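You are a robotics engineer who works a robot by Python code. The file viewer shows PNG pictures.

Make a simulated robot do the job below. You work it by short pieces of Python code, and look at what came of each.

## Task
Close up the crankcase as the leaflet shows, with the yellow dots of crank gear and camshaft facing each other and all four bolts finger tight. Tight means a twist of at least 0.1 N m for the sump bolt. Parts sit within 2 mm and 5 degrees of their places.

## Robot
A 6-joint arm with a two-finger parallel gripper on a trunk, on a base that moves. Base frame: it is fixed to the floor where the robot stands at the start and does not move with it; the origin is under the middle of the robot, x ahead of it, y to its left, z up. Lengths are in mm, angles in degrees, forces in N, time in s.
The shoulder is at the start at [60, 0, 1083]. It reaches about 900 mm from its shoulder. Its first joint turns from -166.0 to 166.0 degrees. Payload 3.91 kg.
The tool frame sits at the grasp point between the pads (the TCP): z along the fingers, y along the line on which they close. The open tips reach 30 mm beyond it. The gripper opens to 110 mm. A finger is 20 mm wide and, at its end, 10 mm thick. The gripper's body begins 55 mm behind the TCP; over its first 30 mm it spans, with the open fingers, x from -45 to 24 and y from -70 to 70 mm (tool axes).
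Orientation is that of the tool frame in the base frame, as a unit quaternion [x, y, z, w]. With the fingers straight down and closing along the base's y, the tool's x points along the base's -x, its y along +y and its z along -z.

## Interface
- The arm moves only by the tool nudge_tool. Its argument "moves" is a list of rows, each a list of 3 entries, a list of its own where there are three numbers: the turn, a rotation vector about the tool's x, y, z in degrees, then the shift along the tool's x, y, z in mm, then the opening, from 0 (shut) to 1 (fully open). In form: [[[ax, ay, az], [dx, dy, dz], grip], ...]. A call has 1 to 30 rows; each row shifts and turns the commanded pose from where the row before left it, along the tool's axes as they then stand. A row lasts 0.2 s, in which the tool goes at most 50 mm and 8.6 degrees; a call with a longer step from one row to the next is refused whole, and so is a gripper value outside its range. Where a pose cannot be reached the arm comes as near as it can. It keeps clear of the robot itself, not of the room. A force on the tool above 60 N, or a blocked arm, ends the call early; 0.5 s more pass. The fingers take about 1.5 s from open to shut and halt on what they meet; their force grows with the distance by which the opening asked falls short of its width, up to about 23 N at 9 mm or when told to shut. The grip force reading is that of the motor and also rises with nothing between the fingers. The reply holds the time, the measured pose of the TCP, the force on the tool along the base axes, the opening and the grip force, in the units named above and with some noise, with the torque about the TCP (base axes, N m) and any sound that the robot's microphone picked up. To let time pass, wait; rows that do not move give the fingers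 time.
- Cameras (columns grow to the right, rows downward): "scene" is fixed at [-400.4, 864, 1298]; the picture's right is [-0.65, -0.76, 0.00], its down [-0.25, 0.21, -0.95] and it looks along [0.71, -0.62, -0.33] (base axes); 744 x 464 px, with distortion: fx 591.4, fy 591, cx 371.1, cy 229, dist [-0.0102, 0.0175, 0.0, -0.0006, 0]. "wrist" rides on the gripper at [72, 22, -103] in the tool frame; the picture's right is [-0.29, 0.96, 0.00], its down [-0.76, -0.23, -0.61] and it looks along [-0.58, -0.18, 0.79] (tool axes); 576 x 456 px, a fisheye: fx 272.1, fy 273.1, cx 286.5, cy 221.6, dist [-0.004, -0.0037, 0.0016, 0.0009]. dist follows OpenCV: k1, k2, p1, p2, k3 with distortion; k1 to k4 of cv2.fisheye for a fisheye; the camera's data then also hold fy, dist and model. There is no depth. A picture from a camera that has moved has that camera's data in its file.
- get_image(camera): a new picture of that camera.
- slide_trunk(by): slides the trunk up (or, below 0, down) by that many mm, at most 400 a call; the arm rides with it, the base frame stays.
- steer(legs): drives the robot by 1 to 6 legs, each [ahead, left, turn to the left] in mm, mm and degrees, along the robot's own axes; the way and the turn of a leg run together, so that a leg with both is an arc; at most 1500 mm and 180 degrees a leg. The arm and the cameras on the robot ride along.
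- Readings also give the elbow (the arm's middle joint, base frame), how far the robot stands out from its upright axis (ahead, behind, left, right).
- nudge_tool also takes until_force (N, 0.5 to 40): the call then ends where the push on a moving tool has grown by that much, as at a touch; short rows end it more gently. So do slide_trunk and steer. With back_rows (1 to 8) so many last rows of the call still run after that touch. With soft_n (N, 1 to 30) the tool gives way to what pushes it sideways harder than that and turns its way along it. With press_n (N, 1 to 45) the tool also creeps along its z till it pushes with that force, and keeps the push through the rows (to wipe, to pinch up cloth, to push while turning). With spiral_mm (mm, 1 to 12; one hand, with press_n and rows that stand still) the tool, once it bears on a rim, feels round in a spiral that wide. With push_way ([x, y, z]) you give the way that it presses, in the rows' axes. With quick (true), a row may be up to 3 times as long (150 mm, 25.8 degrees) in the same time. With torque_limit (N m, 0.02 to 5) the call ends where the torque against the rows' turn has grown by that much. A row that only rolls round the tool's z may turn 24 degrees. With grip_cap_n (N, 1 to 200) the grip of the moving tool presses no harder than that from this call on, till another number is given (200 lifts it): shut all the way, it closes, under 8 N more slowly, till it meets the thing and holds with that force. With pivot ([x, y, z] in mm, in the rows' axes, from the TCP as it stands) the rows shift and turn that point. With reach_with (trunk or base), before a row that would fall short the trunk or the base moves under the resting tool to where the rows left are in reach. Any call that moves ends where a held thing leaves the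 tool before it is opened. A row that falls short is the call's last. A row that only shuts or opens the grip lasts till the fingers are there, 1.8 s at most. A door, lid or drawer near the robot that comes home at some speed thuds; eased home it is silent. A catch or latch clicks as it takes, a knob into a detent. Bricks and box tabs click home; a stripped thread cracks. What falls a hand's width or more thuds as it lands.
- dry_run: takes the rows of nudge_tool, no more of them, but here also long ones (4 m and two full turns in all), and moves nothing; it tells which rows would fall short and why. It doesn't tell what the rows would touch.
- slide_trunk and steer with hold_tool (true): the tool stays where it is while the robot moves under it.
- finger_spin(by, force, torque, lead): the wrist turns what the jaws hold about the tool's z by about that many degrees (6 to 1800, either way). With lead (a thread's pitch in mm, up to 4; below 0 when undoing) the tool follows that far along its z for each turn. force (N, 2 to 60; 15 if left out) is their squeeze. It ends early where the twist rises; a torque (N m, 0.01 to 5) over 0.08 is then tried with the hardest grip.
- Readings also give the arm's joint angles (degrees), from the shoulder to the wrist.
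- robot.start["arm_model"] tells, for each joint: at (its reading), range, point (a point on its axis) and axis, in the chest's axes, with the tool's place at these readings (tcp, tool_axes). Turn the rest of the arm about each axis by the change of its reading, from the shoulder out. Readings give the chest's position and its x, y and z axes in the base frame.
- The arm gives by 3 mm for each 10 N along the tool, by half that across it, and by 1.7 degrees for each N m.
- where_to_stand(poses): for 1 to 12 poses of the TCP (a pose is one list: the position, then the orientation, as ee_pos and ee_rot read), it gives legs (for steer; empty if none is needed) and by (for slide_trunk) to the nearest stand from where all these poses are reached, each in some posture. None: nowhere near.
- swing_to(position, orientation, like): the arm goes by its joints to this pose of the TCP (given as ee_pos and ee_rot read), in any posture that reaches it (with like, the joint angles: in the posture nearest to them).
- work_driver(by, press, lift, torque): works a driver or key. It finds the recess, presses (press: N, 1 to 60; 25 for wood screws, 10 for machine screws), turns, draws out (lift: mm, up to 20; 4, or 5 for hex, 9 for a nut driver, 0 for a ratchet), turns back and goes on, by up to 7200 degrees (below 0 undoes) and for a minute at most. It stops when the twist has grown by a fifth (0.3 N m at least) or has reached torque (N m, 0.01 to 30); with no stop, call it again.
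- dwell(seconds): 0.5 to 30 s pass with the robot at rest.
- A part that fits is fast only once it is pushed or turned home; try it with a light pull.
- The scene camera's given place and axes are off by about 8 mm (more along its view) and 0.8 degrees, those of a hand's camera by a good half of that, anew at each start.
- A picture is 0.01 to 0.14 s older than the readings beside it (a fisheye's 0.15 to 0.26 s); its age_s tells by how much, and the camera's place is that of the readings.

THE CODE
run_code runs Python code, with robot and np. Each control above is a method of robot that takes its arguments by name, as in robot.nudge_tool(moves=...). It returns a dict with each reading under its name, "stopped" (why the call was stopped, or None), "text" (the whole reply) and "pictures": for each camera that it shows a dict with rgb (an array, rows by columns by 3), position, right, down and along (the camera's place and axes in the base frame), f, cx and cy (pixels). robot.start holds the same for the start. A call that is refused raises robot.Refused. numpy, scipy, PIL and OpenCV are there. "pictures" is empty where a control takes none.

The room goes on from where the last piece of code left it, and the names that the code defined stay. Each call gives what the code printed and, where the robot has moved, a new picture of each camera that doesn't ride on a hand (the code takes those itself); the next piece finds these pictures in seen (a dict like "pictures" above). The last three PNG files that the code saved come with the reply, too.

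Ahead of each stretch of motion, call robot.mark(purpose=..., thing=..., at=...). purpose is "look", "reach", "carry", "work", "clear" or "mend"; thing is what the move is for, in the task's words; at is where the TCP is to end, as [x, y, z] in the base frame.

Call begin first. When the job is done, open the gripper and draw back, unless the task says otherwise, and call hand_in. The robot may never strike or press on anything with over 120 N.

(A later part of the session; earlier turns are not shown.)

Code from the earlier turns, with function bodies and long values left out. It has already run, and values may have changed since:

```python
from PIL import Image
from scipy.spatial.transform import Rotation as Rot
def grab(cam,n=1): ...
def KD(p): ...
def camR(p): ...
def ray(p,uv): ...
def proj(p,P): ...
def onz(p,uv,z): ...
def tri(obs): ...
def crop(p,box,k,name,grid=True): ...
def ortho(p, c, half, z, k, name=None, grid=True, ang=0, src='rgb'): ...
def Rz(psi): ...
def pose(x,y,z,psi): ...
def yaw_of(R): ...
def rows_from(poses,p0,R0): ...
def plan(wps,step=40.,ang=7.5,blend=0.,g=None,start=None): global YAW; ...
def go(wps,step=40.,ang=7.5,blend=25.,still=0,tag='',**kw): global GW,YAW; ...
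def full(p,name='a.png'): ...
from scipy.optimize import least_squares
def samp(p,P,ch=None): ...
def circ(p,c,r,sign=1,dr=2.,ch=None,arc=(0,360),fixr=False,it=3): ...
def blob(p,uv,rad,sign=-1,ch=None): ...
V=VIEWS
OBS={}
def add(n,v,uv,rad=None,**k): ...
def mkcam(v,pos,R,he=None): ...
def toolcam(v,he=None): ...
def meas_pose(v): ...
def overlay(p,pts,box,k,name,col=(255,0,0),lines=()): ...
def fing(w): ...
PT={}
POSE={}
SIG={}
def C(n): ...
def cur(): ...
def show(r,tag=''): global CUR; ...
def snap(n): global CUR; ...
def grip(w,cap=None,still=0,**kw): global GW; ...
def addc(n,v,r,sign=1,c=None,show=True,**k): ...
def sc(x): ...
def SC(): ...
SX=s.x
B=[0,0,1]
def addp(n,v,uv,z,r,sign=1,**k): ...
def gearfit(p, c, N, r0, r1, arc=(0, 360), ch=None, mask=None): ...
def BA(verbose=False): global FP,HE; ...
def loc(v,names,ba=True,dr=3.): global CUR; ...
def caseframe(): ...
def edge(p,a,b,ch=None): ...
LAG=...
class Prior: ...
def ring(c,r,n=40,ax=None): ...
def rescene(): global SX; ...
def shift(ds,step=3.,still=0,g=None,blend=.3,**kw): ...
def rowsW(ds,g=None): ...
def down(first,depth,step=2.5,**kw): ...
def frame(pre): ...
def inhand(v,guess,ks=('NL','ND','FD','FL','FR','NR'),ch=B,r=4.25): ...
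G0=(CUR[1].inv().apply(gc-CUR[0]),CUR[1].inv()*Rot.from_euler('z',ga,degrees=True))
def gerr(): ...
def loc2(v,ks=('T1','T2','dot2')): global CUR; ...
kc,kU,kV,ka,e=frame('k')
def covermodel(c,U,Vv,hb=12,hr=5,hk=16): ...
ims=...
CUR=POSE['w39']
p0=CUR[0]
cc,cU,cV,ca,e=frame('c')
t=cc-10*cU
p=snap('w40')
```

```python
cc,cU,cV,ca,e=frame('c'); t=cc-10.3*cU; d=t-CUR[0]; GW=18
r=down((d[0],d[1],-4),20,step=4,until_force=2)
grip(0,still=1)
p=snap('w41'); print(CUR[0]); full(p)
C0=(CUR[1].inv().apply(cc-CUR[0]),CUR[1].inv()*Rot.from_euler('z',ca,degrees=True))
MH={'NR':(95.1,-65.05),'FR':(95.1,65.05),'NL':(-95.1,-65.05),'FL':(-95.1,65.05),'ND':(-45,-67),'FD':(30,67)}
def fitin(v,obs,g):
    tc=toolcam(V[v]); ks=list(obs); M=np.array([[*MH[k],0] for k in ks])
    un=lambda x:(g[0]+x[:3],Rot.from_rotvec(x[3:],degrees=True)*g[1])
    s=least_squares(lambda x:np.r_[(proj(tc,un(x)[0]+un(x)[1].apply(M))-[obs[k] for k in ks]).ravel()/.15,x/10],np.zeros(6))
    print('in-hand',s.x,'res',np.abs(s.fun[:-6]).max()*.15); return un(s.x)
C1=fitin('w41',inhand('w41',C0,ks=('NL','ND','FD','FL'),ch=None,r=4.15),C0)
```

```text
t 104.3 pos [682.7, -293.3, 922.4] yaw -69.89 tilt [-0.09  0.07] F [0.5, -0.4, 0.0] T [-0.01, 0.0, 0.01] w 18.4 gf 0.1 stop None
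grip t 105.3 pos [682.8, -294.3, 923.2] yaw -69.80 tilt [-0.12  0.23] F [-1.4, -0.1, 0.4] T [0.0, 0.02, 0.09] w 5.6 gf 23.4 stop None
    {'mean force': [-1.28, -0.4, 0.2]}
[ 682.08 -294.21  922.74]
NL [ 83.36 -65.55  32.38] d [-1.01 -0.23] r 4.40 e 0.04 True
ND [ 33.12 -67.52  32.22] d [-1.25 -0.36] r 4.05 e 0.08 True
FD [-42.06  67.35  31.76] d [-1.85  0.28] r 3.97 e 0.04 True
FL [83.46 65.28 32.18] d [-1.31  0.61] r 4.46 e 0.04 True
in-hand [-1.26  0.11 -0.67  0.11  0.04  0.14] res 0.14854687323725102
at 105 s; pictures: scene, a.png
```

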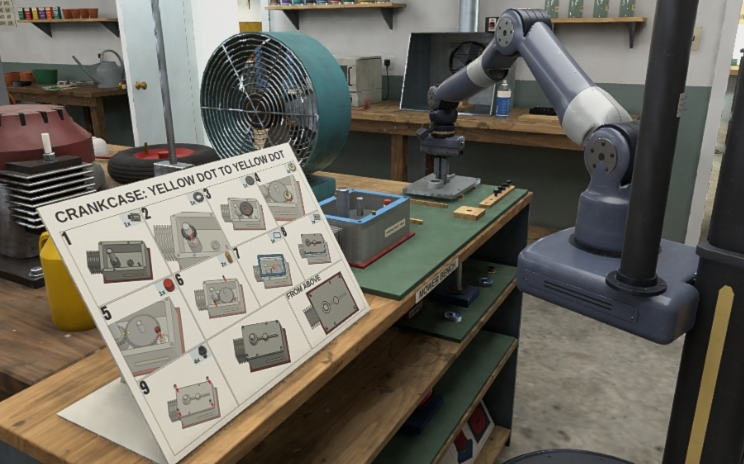

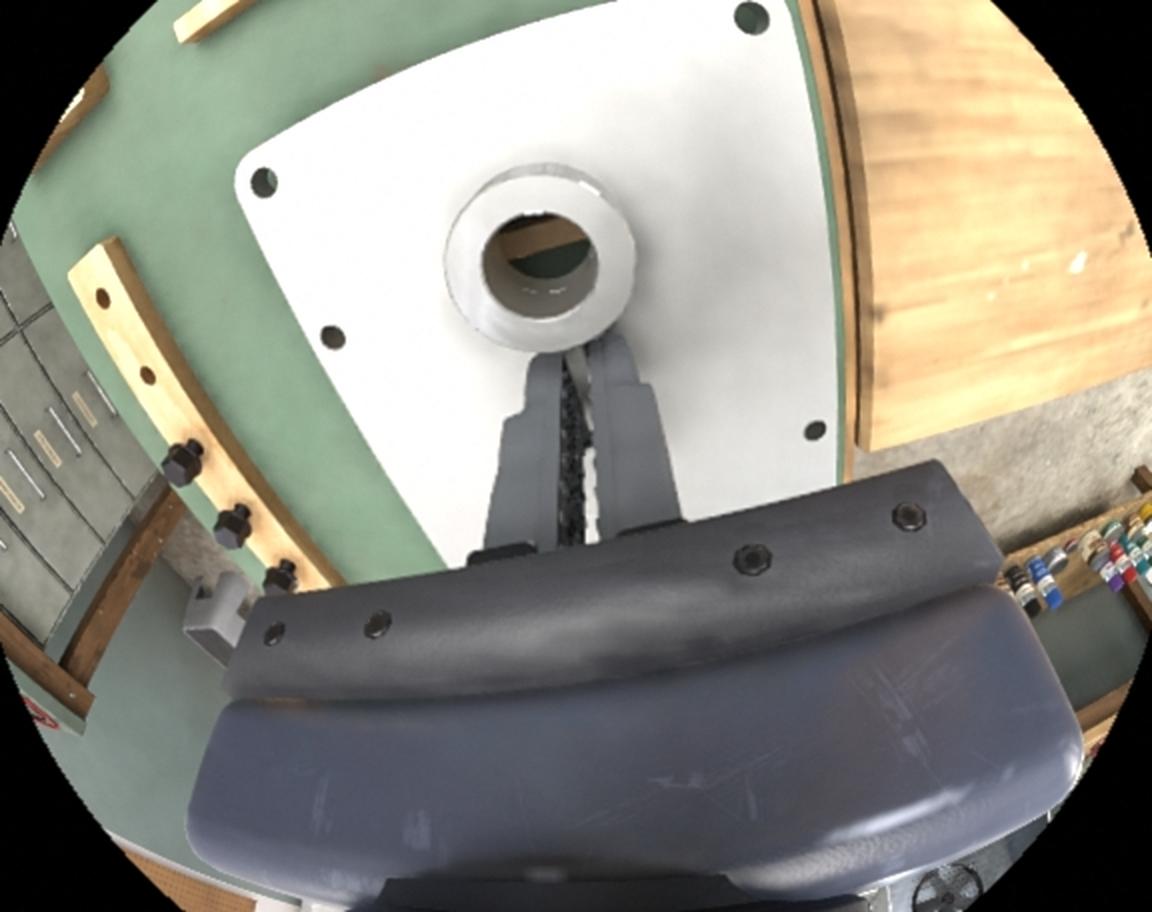

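```python
kc,kU,kV,ka,e=frame('k'); t=kc-11.8*kU
robot.mark(purpose='carry',thing='sump cover',at=[t[0],t[1],1000])
show(robot.nudge_tool(moves=rowsW([(0,0,4),(0,0,8),(0,0,10),(0,0,6),(0,0,0),(0,0,0)])))
p=snap('w42'); C2=fitin('w42',inhand('w42',C1,ks=('NL','ND','FD','FL'),ch=None,r=4.15),C1); full(p)
```

```text
t 106.6 pos [682.8, -294.1, 950.3] yaw -69.96 tilt [-0.08  0.48] F [0.5, 0.3, -9.3] T [0.11, 0.04, 0.03] w 5.6 gf 22.7 stop None
    {'mean force': [-0.18, 0.11, -8.58]}
NL [ 83.37 -64.94  31.53] d [0.09 0.04] r 4.36 e 0.04 True
ND [ 33.41 -66.97  31.39] d [ 0.14 -0.03] r 4.00 e 0.08 True
FD [-41.68  67.13  31.25] d [-0.04  0.02] r 3.98 e 0.08 True
FL [83.37 65.17 31.58] d [0.02 0.15] r 4.44 e 0.04 True
in-hand [ 0.    0.01 -0.01  0.01 -0.    0.05] res 0.13983670223524314
at 107 s; pictures: scene, a.png
```

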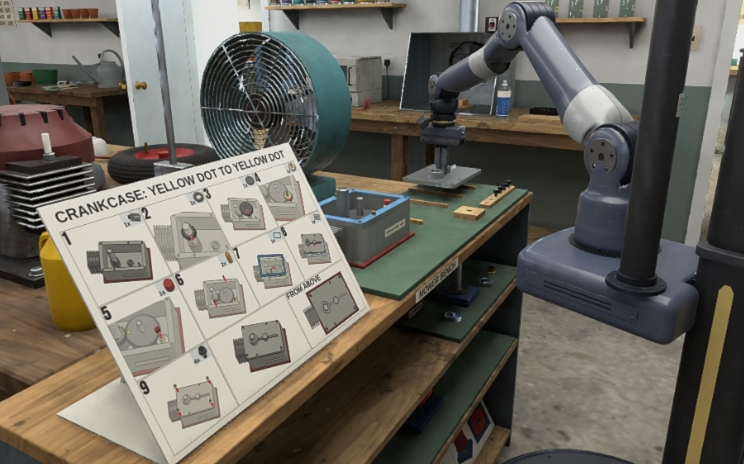

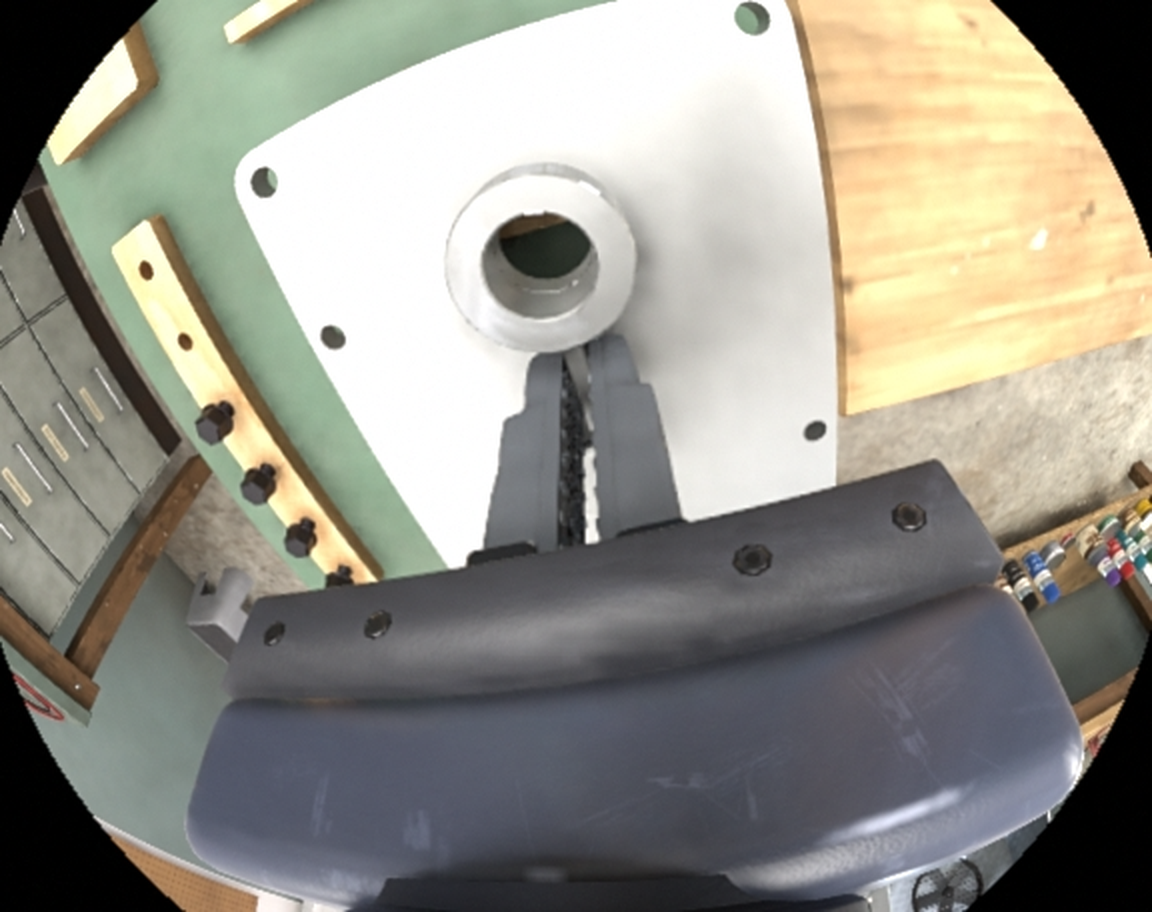

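```python
def covertarget(Cin,z):
    kc,kU,kV,ka,e=frame('k'); R=Rot.from_euler('z',ka,degrees=True)*Cin[1].inv(); P=kc-R.apply(Cin[0]); P[2]=z; return P,R
P,R=covertarget(C2,1053); print(P,yaw_of(R),np.degrees(R.apply([0,0,1])[:2])); p0=CUR[0]
go([(p0+[-10,20,128],R),(P+[0,0,27],R),(P,R)],blend=45,step=28,still=2)
p=snap('w43'); C3=fitin('w43',inhand('w43',C2,ks=('NL','ND','FD','FL'),ch=None,r=4.15),C2); full(p)
ortho(C('w43'),PT['T1'][:2],25,PT['T1'][2],14,'b.png'); print(CUR[0],PT['T1'])
Image.fromarray(np.hstack([ortho(C(v),(650,260),(110,90),863,3) for v in ('w43','w32','w8')])).save('c.png')
```

```text
[ 497.35  160.42 1053.  ] -69.68604466676065 [-0.02  0.16]
 t 112.3 pos [495.1, 158.1, 1051.9] yaw -69.64 tilt [0. 0.] F [0.0, 0.7, -8.7] T [0.06, -0.01, -0.01] w 5.6 gf 22.5 stop None
    {'mean force': [0.17, 0.29, -8.84]}
NL [ 83.41 -64.91  31.5 ] d [ 0.08 -0.03] r 4.34 e 0.04 True
ND [ 33.46 -66.96  31.36] d [ 0.12 -0.07] r 3.97 e 0.05 True
FD [-41.66  67.11  31.25] d [0.04 0.03] r 3.97 e 0.04 True
FL [83.35 65.27 31.58] d [0.05 0.15] r 4.36 e 0.04 True
in-hand [ 0.01  0.02 -0.    0.03  0.04  0.03] res 0.1598114588089459
[ 495.26  158.44 1052.04] [ 484.15  196.41 1003.48]
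at 112 s; pictures: scene, a.png, b.png, c.png
```

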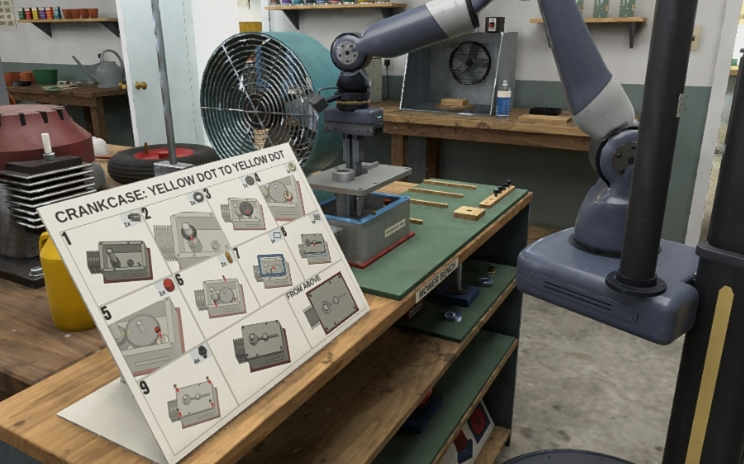

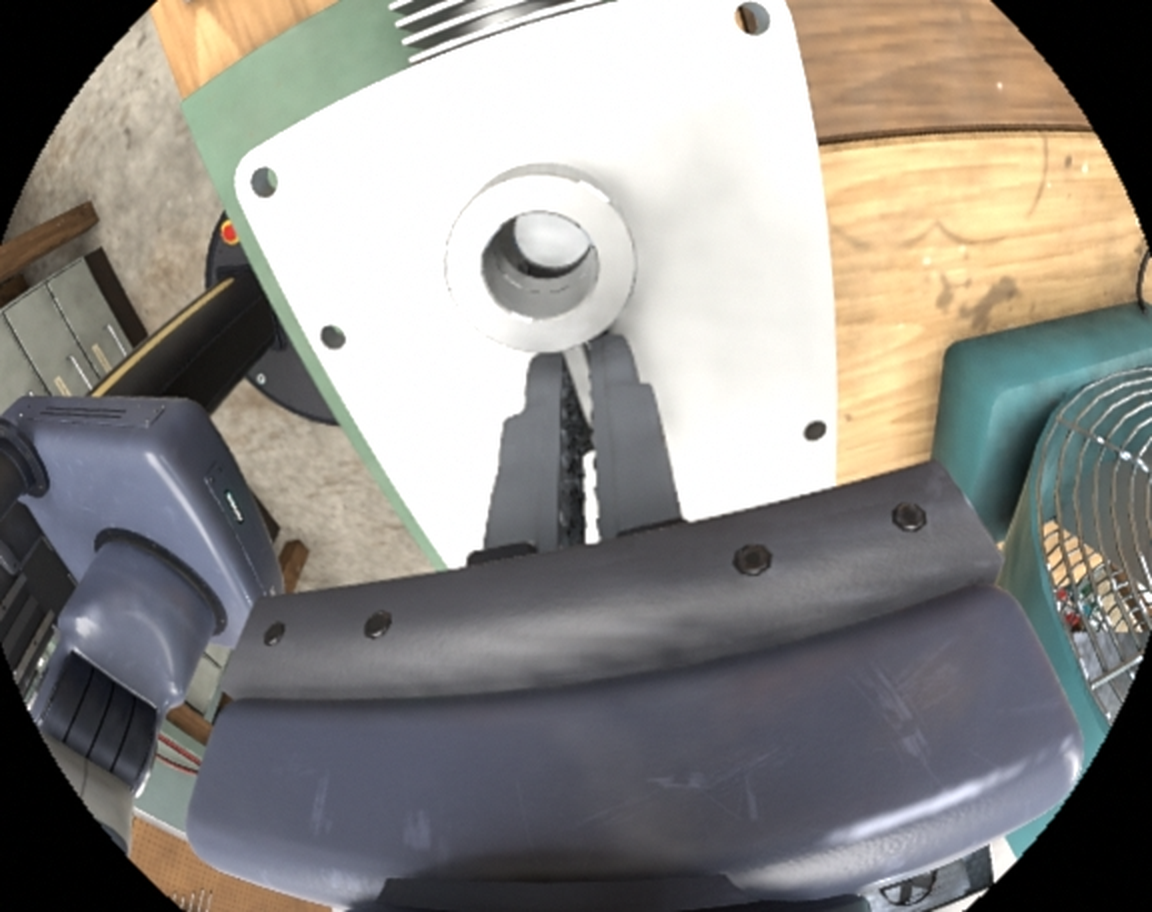

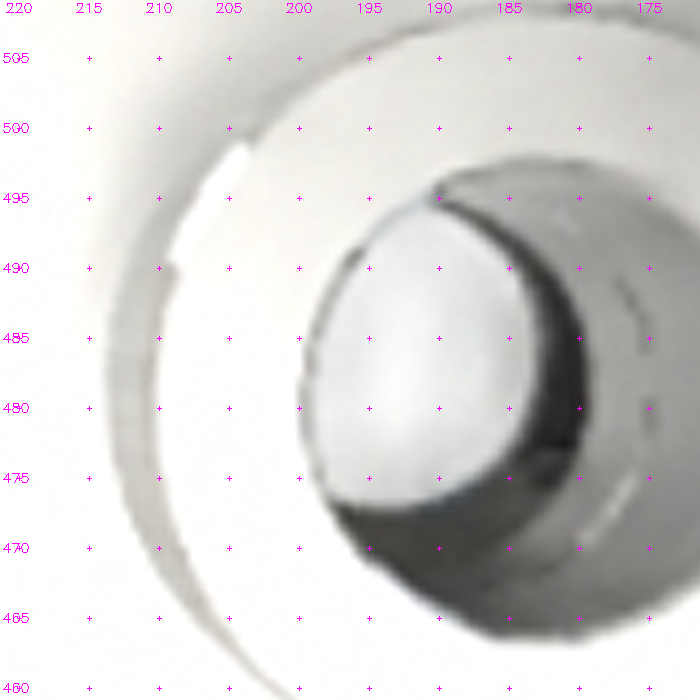

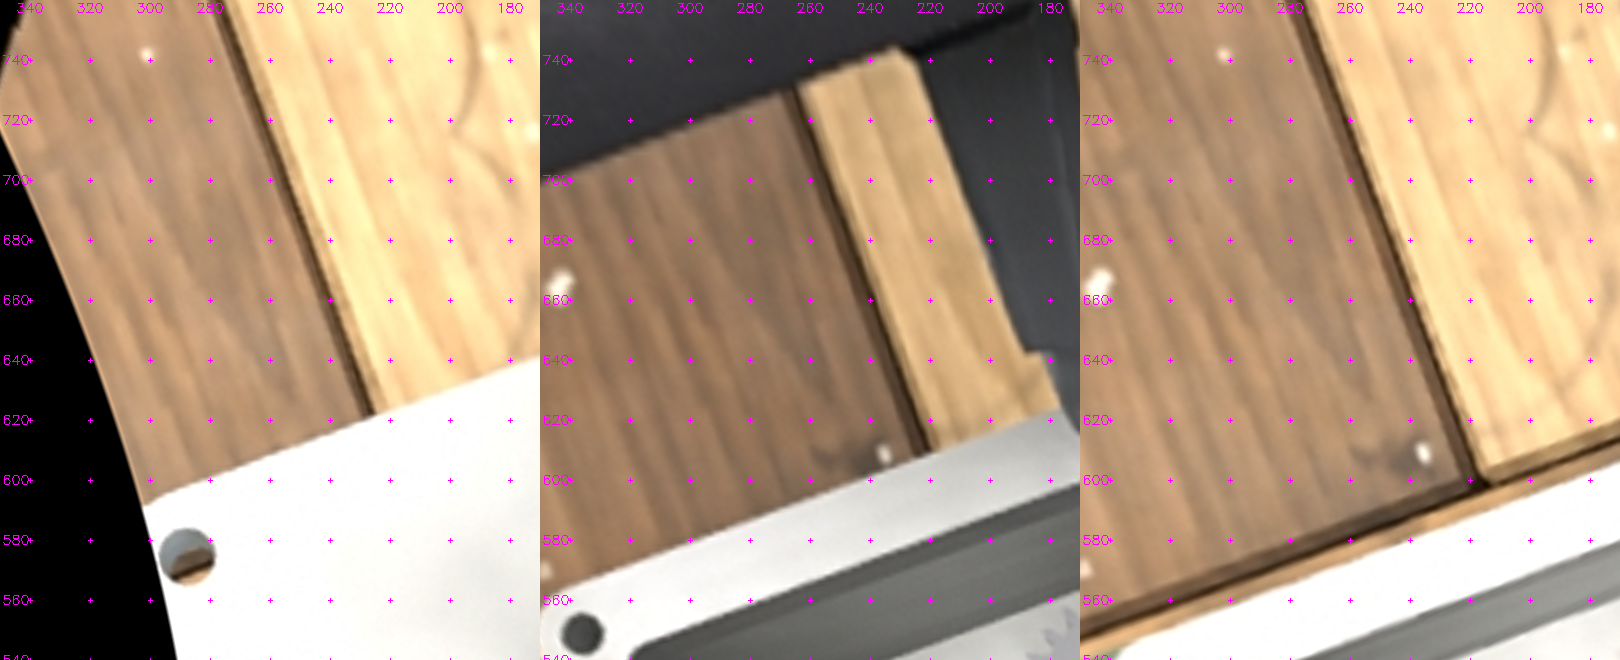

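```python
PT['s1']=np.array([742,301.5,863.]);PT['s2']=np.array([716,173.5,863.]); SIG['s1']=.25;SIG['s2']=.3
def spots(v,ks=('s1','s2')):
    for k in ks: add(k,v,proj(C(v),PT[k])[0],3.5,sign=1,ch=B)
for v in ('w7','w8','w43'): spots(v)
spots('w9',('s1',))
addc('T1','w43',11.2,-1,c=PT['T1']+[0,-2,0],arc=(180,330),dr=1.5,fixr=True); LAG['w43']=(0,0,-1,0); BA(); CUR=POSE['w43']
print(PT['s1'],PT['s2'])
tc=toolcam(V['w43']); cb=C3[0]+C3[1].apply([-50.2,0,18]); print(cb,circ(tc,cb,12.8,1,dr=1.2,arc=(100,330)))
def cerr(Cin):
    kc,kU,kV,ka,e=frame('k')
    for k,m,q in (('bore',(-50.05,0),PT['T1']),('ND',MH['ND'],PT['kND']),('FD',MH['FD'],PT['kFD']),('cam',(16.4,0),PT['T2'])):
        print(k,CUR[0]+CUR[1].apply(Cin[0]+Cin[1].apply([*m,-10]))-q,(q-kc)@kU,(q-kc)@kV)
cerr(C3)
```

```text
T1 w43 [ 483.97  194.2  1003.48] d [-0.18 -0.21] r 11.20 e 0.05
HE [ 2.62 -3.36 -1.21  0.17  0.26 -0.17 -0.51  0.02  1.06] 0.9272384910756274 sd [0.18 0.12 0.58 0.04 0.03 0.03] cost 195.8 374
  w43 [ 0.12  1.68 -0.78  0.04 -0.02  0.02] n 3 rms 0.10 []
  pose [ 495.38  160.12 1051.26] yaw -69.62 tilt [-0.01  0.05]
[744.33 303.62 859.88] [718.07 174.26 860.13]
[38.56  0.17 13.38] (array([39.14,  0.35, 13.38]), np.float64(13.233035943437468), 0.20608770567585744)
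bore [-1.95 -0.1   6.23] -49.88195663345617 -0.02754231257413942
ND [-2.11 -0.19 53.26] -44.810222287339485 -66.84942286044878
FD [-1.64 -0.29 53.25] 29.836527581693872 66.79931900262301
cam [-1.97 -0.41 41.44] 16.28376635377297 0.14616486586654434
at 112 s; pictures: none, as the robot has not moved
```

```python
show(robot.nudge_tool(moves=rowsW([(1.9,.1,-2),(0,0,-1.5),(0,0,0),(0,0,0)])))
p=snap('w44'); spots('w44'); addc('T1','w44',11.2,-1,arc=(180,330),dr=2,fixr=True); BA(); CUR=POSE['w44']; cerr(C3); crop(p,(220,75,330,185),8,'a.png')
```

```text
t 113.2 pos [498.1, 161.0, 1047.6] yaw -69.64 tilt [0. 0.] F [-0.3, 0.5, -7.6] T [0.09, 0.03, 0.04] w 5.6 gf 23.4 stop None
    {'mean force': [0.02, 0.43, -8.59]}
T1 w44 [ 484.92  197.26 1003.68] d [0.83 1.  ] r 11.20 e 0.09
HE [ 2.58 -3.38 -1.15  0.17  0.26 -0.17 -0.51  0.02  1.05] 0.8891314802452696 sd [0.18 0.12 0.58 0.04 0.03 0.03] cost 200.4 380
  w44 [-0.68 -0.77  0.22 -0.    0.02  0.02] n 3 rms 0.06 []
  pose [ 497.79  159.55 1047.76] yaw -69.61 tilt [ 0.01 -0.03]
bore [ 0.39 -0.8   2.82] -49.90928865180977 0.002054517123326259
ND [ 0.27 -0.86 49.83] -44.81953815568405 -66.86269763982821
FD [ 0.72 -0.92 49.91] 29.84318565740564 66.81411816198049
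cam [ 0.39 -1.06 38.11] 16.288825964113464 0.15670267945847183
at 113 s; pictures: scene, a.png
```

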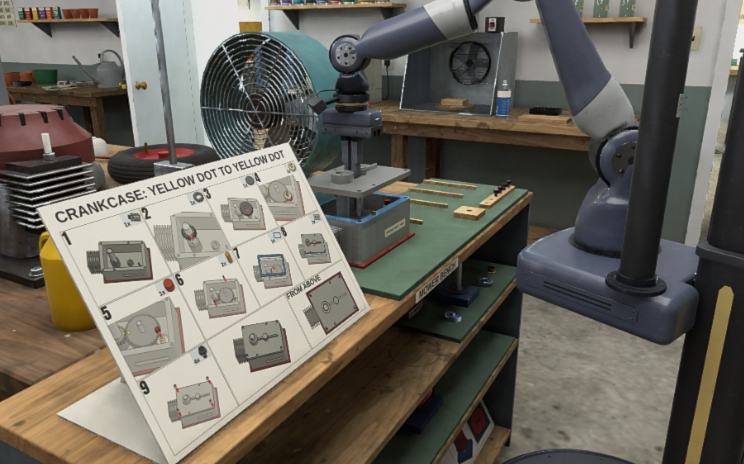

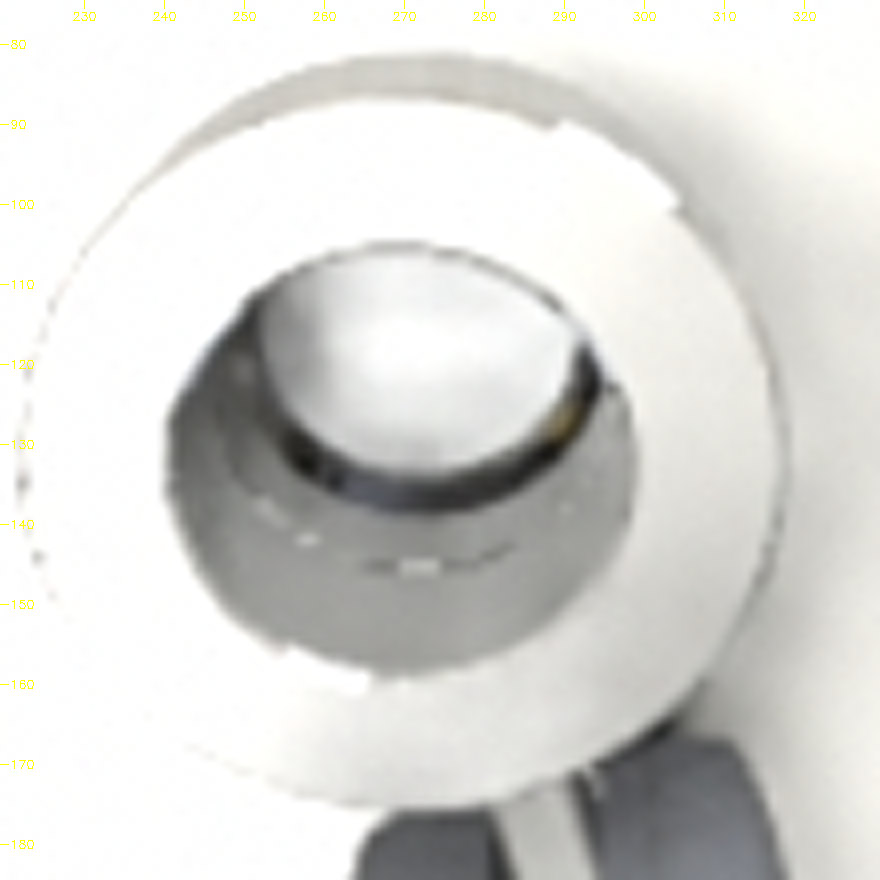

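```python
r=down((-.35,.7,-1),52,step=4.5,until_force=7)
p=snap('w45'); C4=fitin('w45',inhand('w45',C3,ks=('NL','ND','FD','FL'),ch=None,r=4.15),C3); spots('w45'); addc('T1','w45',11.2,-1,dr=1.3,fixr=True); BA(); CUR=POSE['w45']; cerr(C4); full(p); crop(SC(),(300,150,430,250),9,'b.png')
```

```text
t 116.8 pos [497.0, 160.9, 998.8] yaw -69.64 tilt [0. 0.] F [-0.4, -0.5, -6.9] T [0.06, 0.06, 0.0] w 5.6 gf 23.2 stop stopped in row 13: the force on the tool changed by as much as was asked; the commanded pose now lies on the row's line, as far along as the tool got
    {'stopped in row 13': "the force on the tool changed by as much as was asked; the commanded pose now lies on the row's line, as far along as the tool got"}
NL [ 83.45 -65.11  31.39] d [ 0.06 -0.3 ] r 4.34 e 0.04 True
ND [ 33.5  -66.97  31.29] d [ 0.11 -0.12] r 4.14 e 0.04 True
FD [-41.56  67.01  31.3 ] d [ 0.17 -0.07] r 4.07 e 0.09 True
FL [83.39 65.25 31.53] d [0.12 0.06] r 4.37 e 0.04 True
in-hand [ 0.02 -0.1   0.12 -0.1   0.25 -0.01] res 0.12109728431641997
T1 w45 [ 483.77  196.22 1003.54] d [-0.4 -0.1] r 11.20 e 0.17
HE [ 2.59 -3.37 -1.16  0.17  0.26 -0.17 -0.51  0.02  1.05] 0.8946384920682806 sd [0.17 0.12 0.58 0.04 0.03 0.03] cost 201.0 386
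  w45 [ 0.35  0.02 -0.16 -0.    0.01 -0.  ] n 3 rms 0.03 []
  pose [497.22 160.41 998.95] yaw -69.61 tilt [-0.   -0.05]
bore [ -0.28   0.09 -45.93] -49.908513374815044 -0.00854112023069128
ND [-0.4   0.    0.98] -44.81966641927813 -66.8617464741725
FD [ 0.05 -0.02  0.94] 29.844765420398133 66.8143181006194
cam [ -0.27  -0.18 -10.9 ] 16.284511016287475 0.15379007917256377
at 117 s; pictures: scene, a.png, b.png
```

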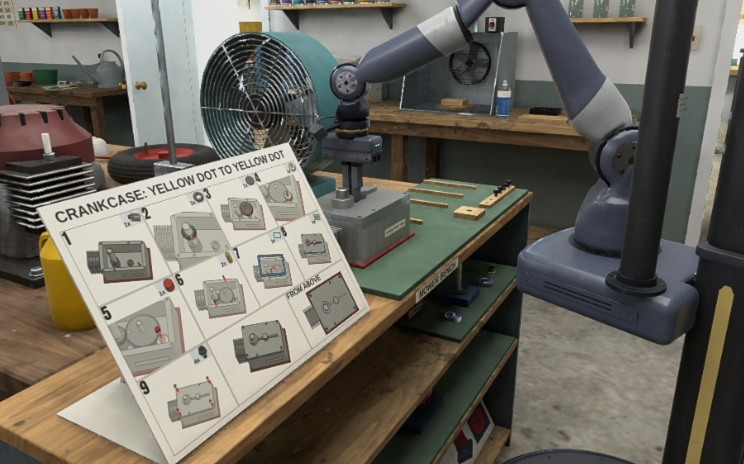

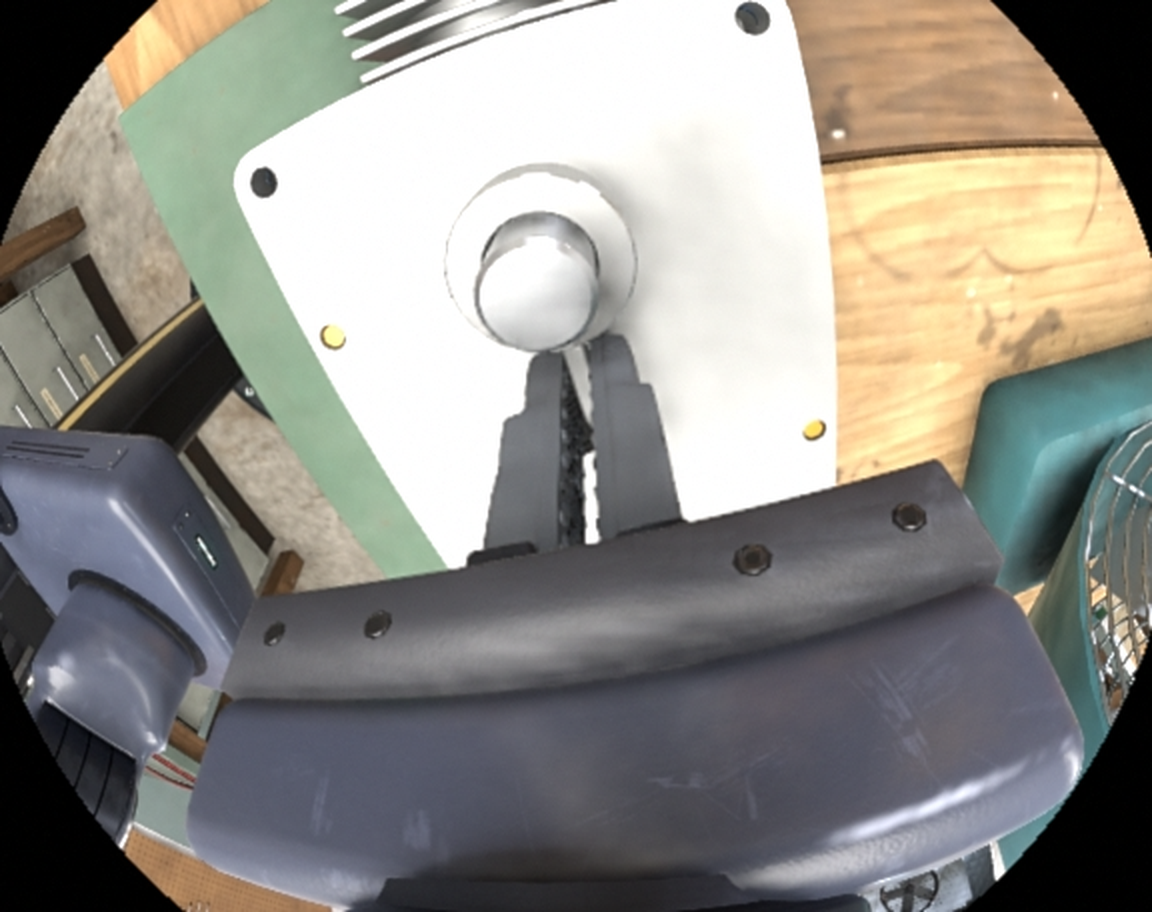

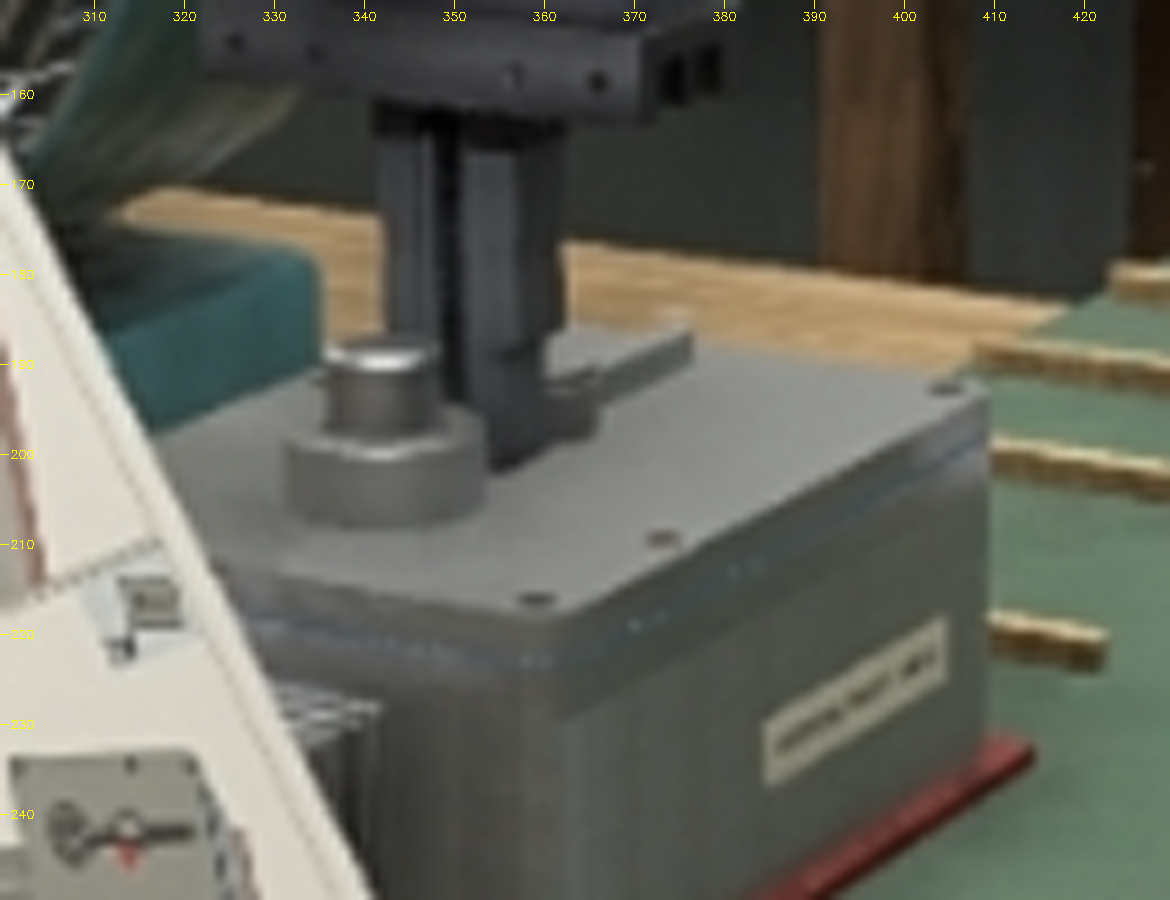

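```python
for k in MH: PT['h'+k]=CUR[0]+CUR[1].apply(C4[0]+C4[1].apply([*MH[k],0]))
print({k:PT['h'+k] for k in MH})
b1=tri([(C('w4'),(271.5,105.3)),(C('w26'),(179.5,227)),(C('w40'),(101,215)),(C('w3'),(277.5,89.7))]);print(b1)
z=b1[0][2]
Image.fromarray(np.vstack([ortho(C(v),(547,-388),(32,70),z,8) for v in ('w4','w26','w40')])).save('a.png')
crop(V['w41'],(70,205,160,305),10,'b.png')
```

```text
{'NR': array([473.38,  37.68, 967.39]), 'FR': array([595.36,  82.94, 967.43]), 'NL': array([407.21, 216.  , 967.69]), 'FL': array([529.19, 261.26, 967.73]), 'ND': array([422.82, 168.35, 967.61]), 'FD': array([574.54, 144.65, 967.53])}
(array([ 527.7 , -338.04,  895.22]), [0.97, 0.41, 1.27, 0.56])
at 117 s; pictures: a.png, b.png
```

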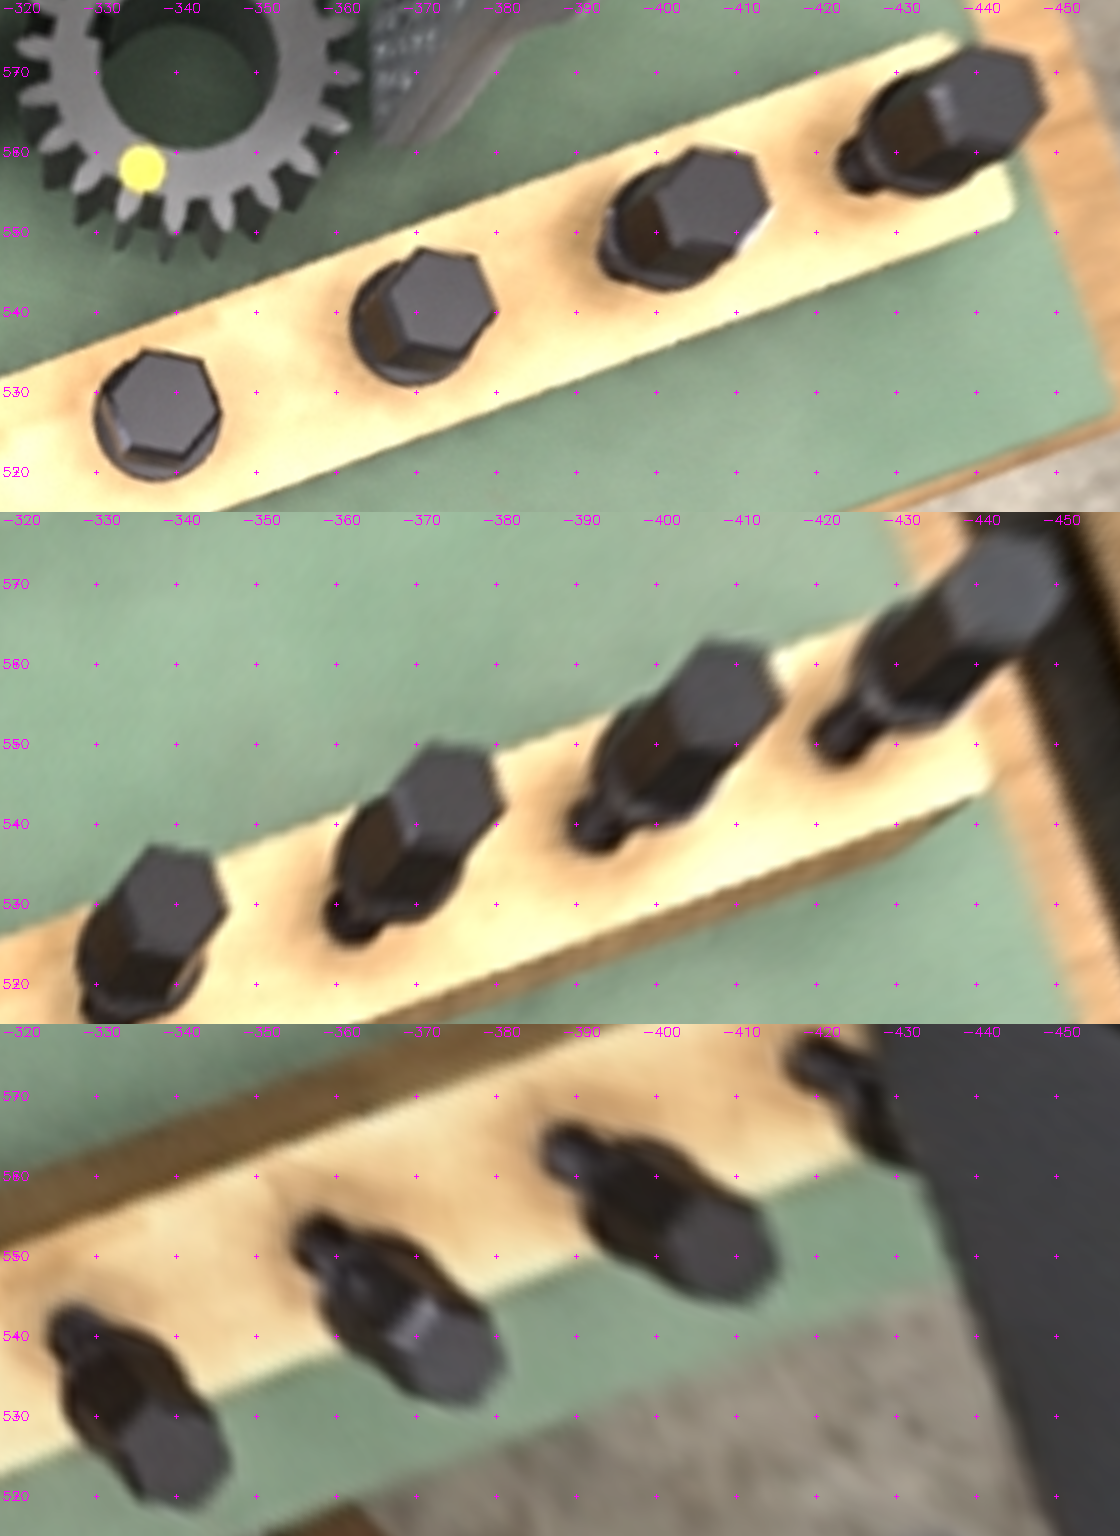

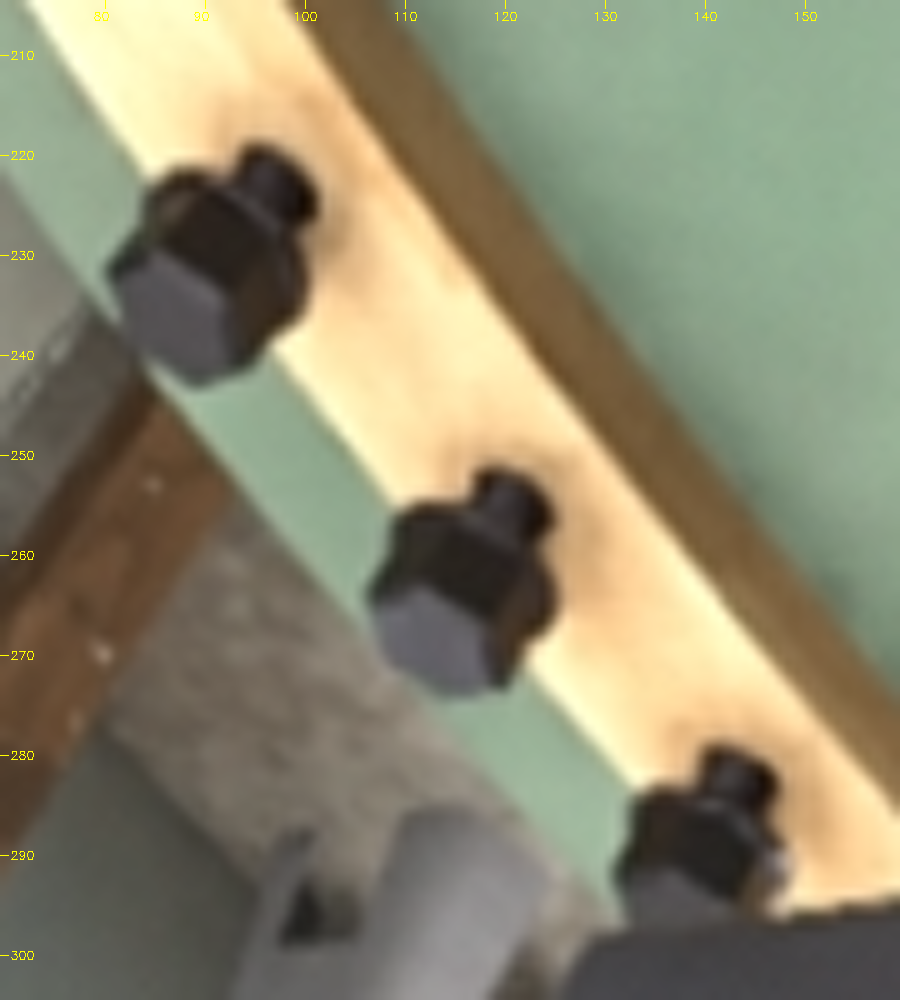

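```python
f=tri([(sc(SX),(317.5,116.5)),(C('w43'),(529,209)),(C('w45'),(550,236))]); print('fan near edge',f,(f[0]-kc)@kU,(f[0]-kc)@kV)
BP=[np.array([528.3,-338.0,897.9])+i*36*kU for i in range(4)]; print(BP)
robot.mark(purpose='clear',thing='sump cover',at=[497,160,1040])
grip(18); CUR=POSE['w45']; p0=CUR[0]; t=BP[0]
robot.mark(purpose='reach',thing='sump bolt',at=[t[0],t[1],922.5])
go([(p0+[0,0,30],-69.7),(p0+[0,-5,50],-65,20),((t[0],t[1],1010),15,26),((t[0],t[1],938),20.3,26)],blend=15,still=2)
p=snap('w46'); full(p); ortho(p,(547,-388),(32,70),897.9,9,'b.png'); print(CUR[0])
```

```text
fan near edge (array([ 490.68,  238.01, 1133.23]), [11.77, 17.6, 28.1]) -86.68875531040763 20.546086401491323
[array([ 528.3, -338. ,  897.9]), array([ 540.79, -371.76,  897.9 ]), array([ 553.28, -405.53,  897.9 ]), array([ 565.77, -439.29,  897.9 ])]
grip t 117.5 pos [496.8, 161.0, 998.8] yaw -69.64 tilt [0. 0.] F [-0.1, -0.2, -0.6] T [0.0, 0.0, -0.01] w 17.8 gf 0.0 stop None
    {'mean force': [-0.18, -0.56, -1.88]}
 t 122.2 pos [529.9, -336.0, 937.3] yaw 20.28 tilt [0.11 0.02] F [-0.1, -0.4, -0.1] T [-0.03, 0.0, 0.03] w 27.0 gf 0.2 stop None
    {'mean force': [0.2, -0.1, -0.47]}
[ 529.51 -336.8   936.4 ]
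at 122 s; pictures: scene, a.png, b.png
```

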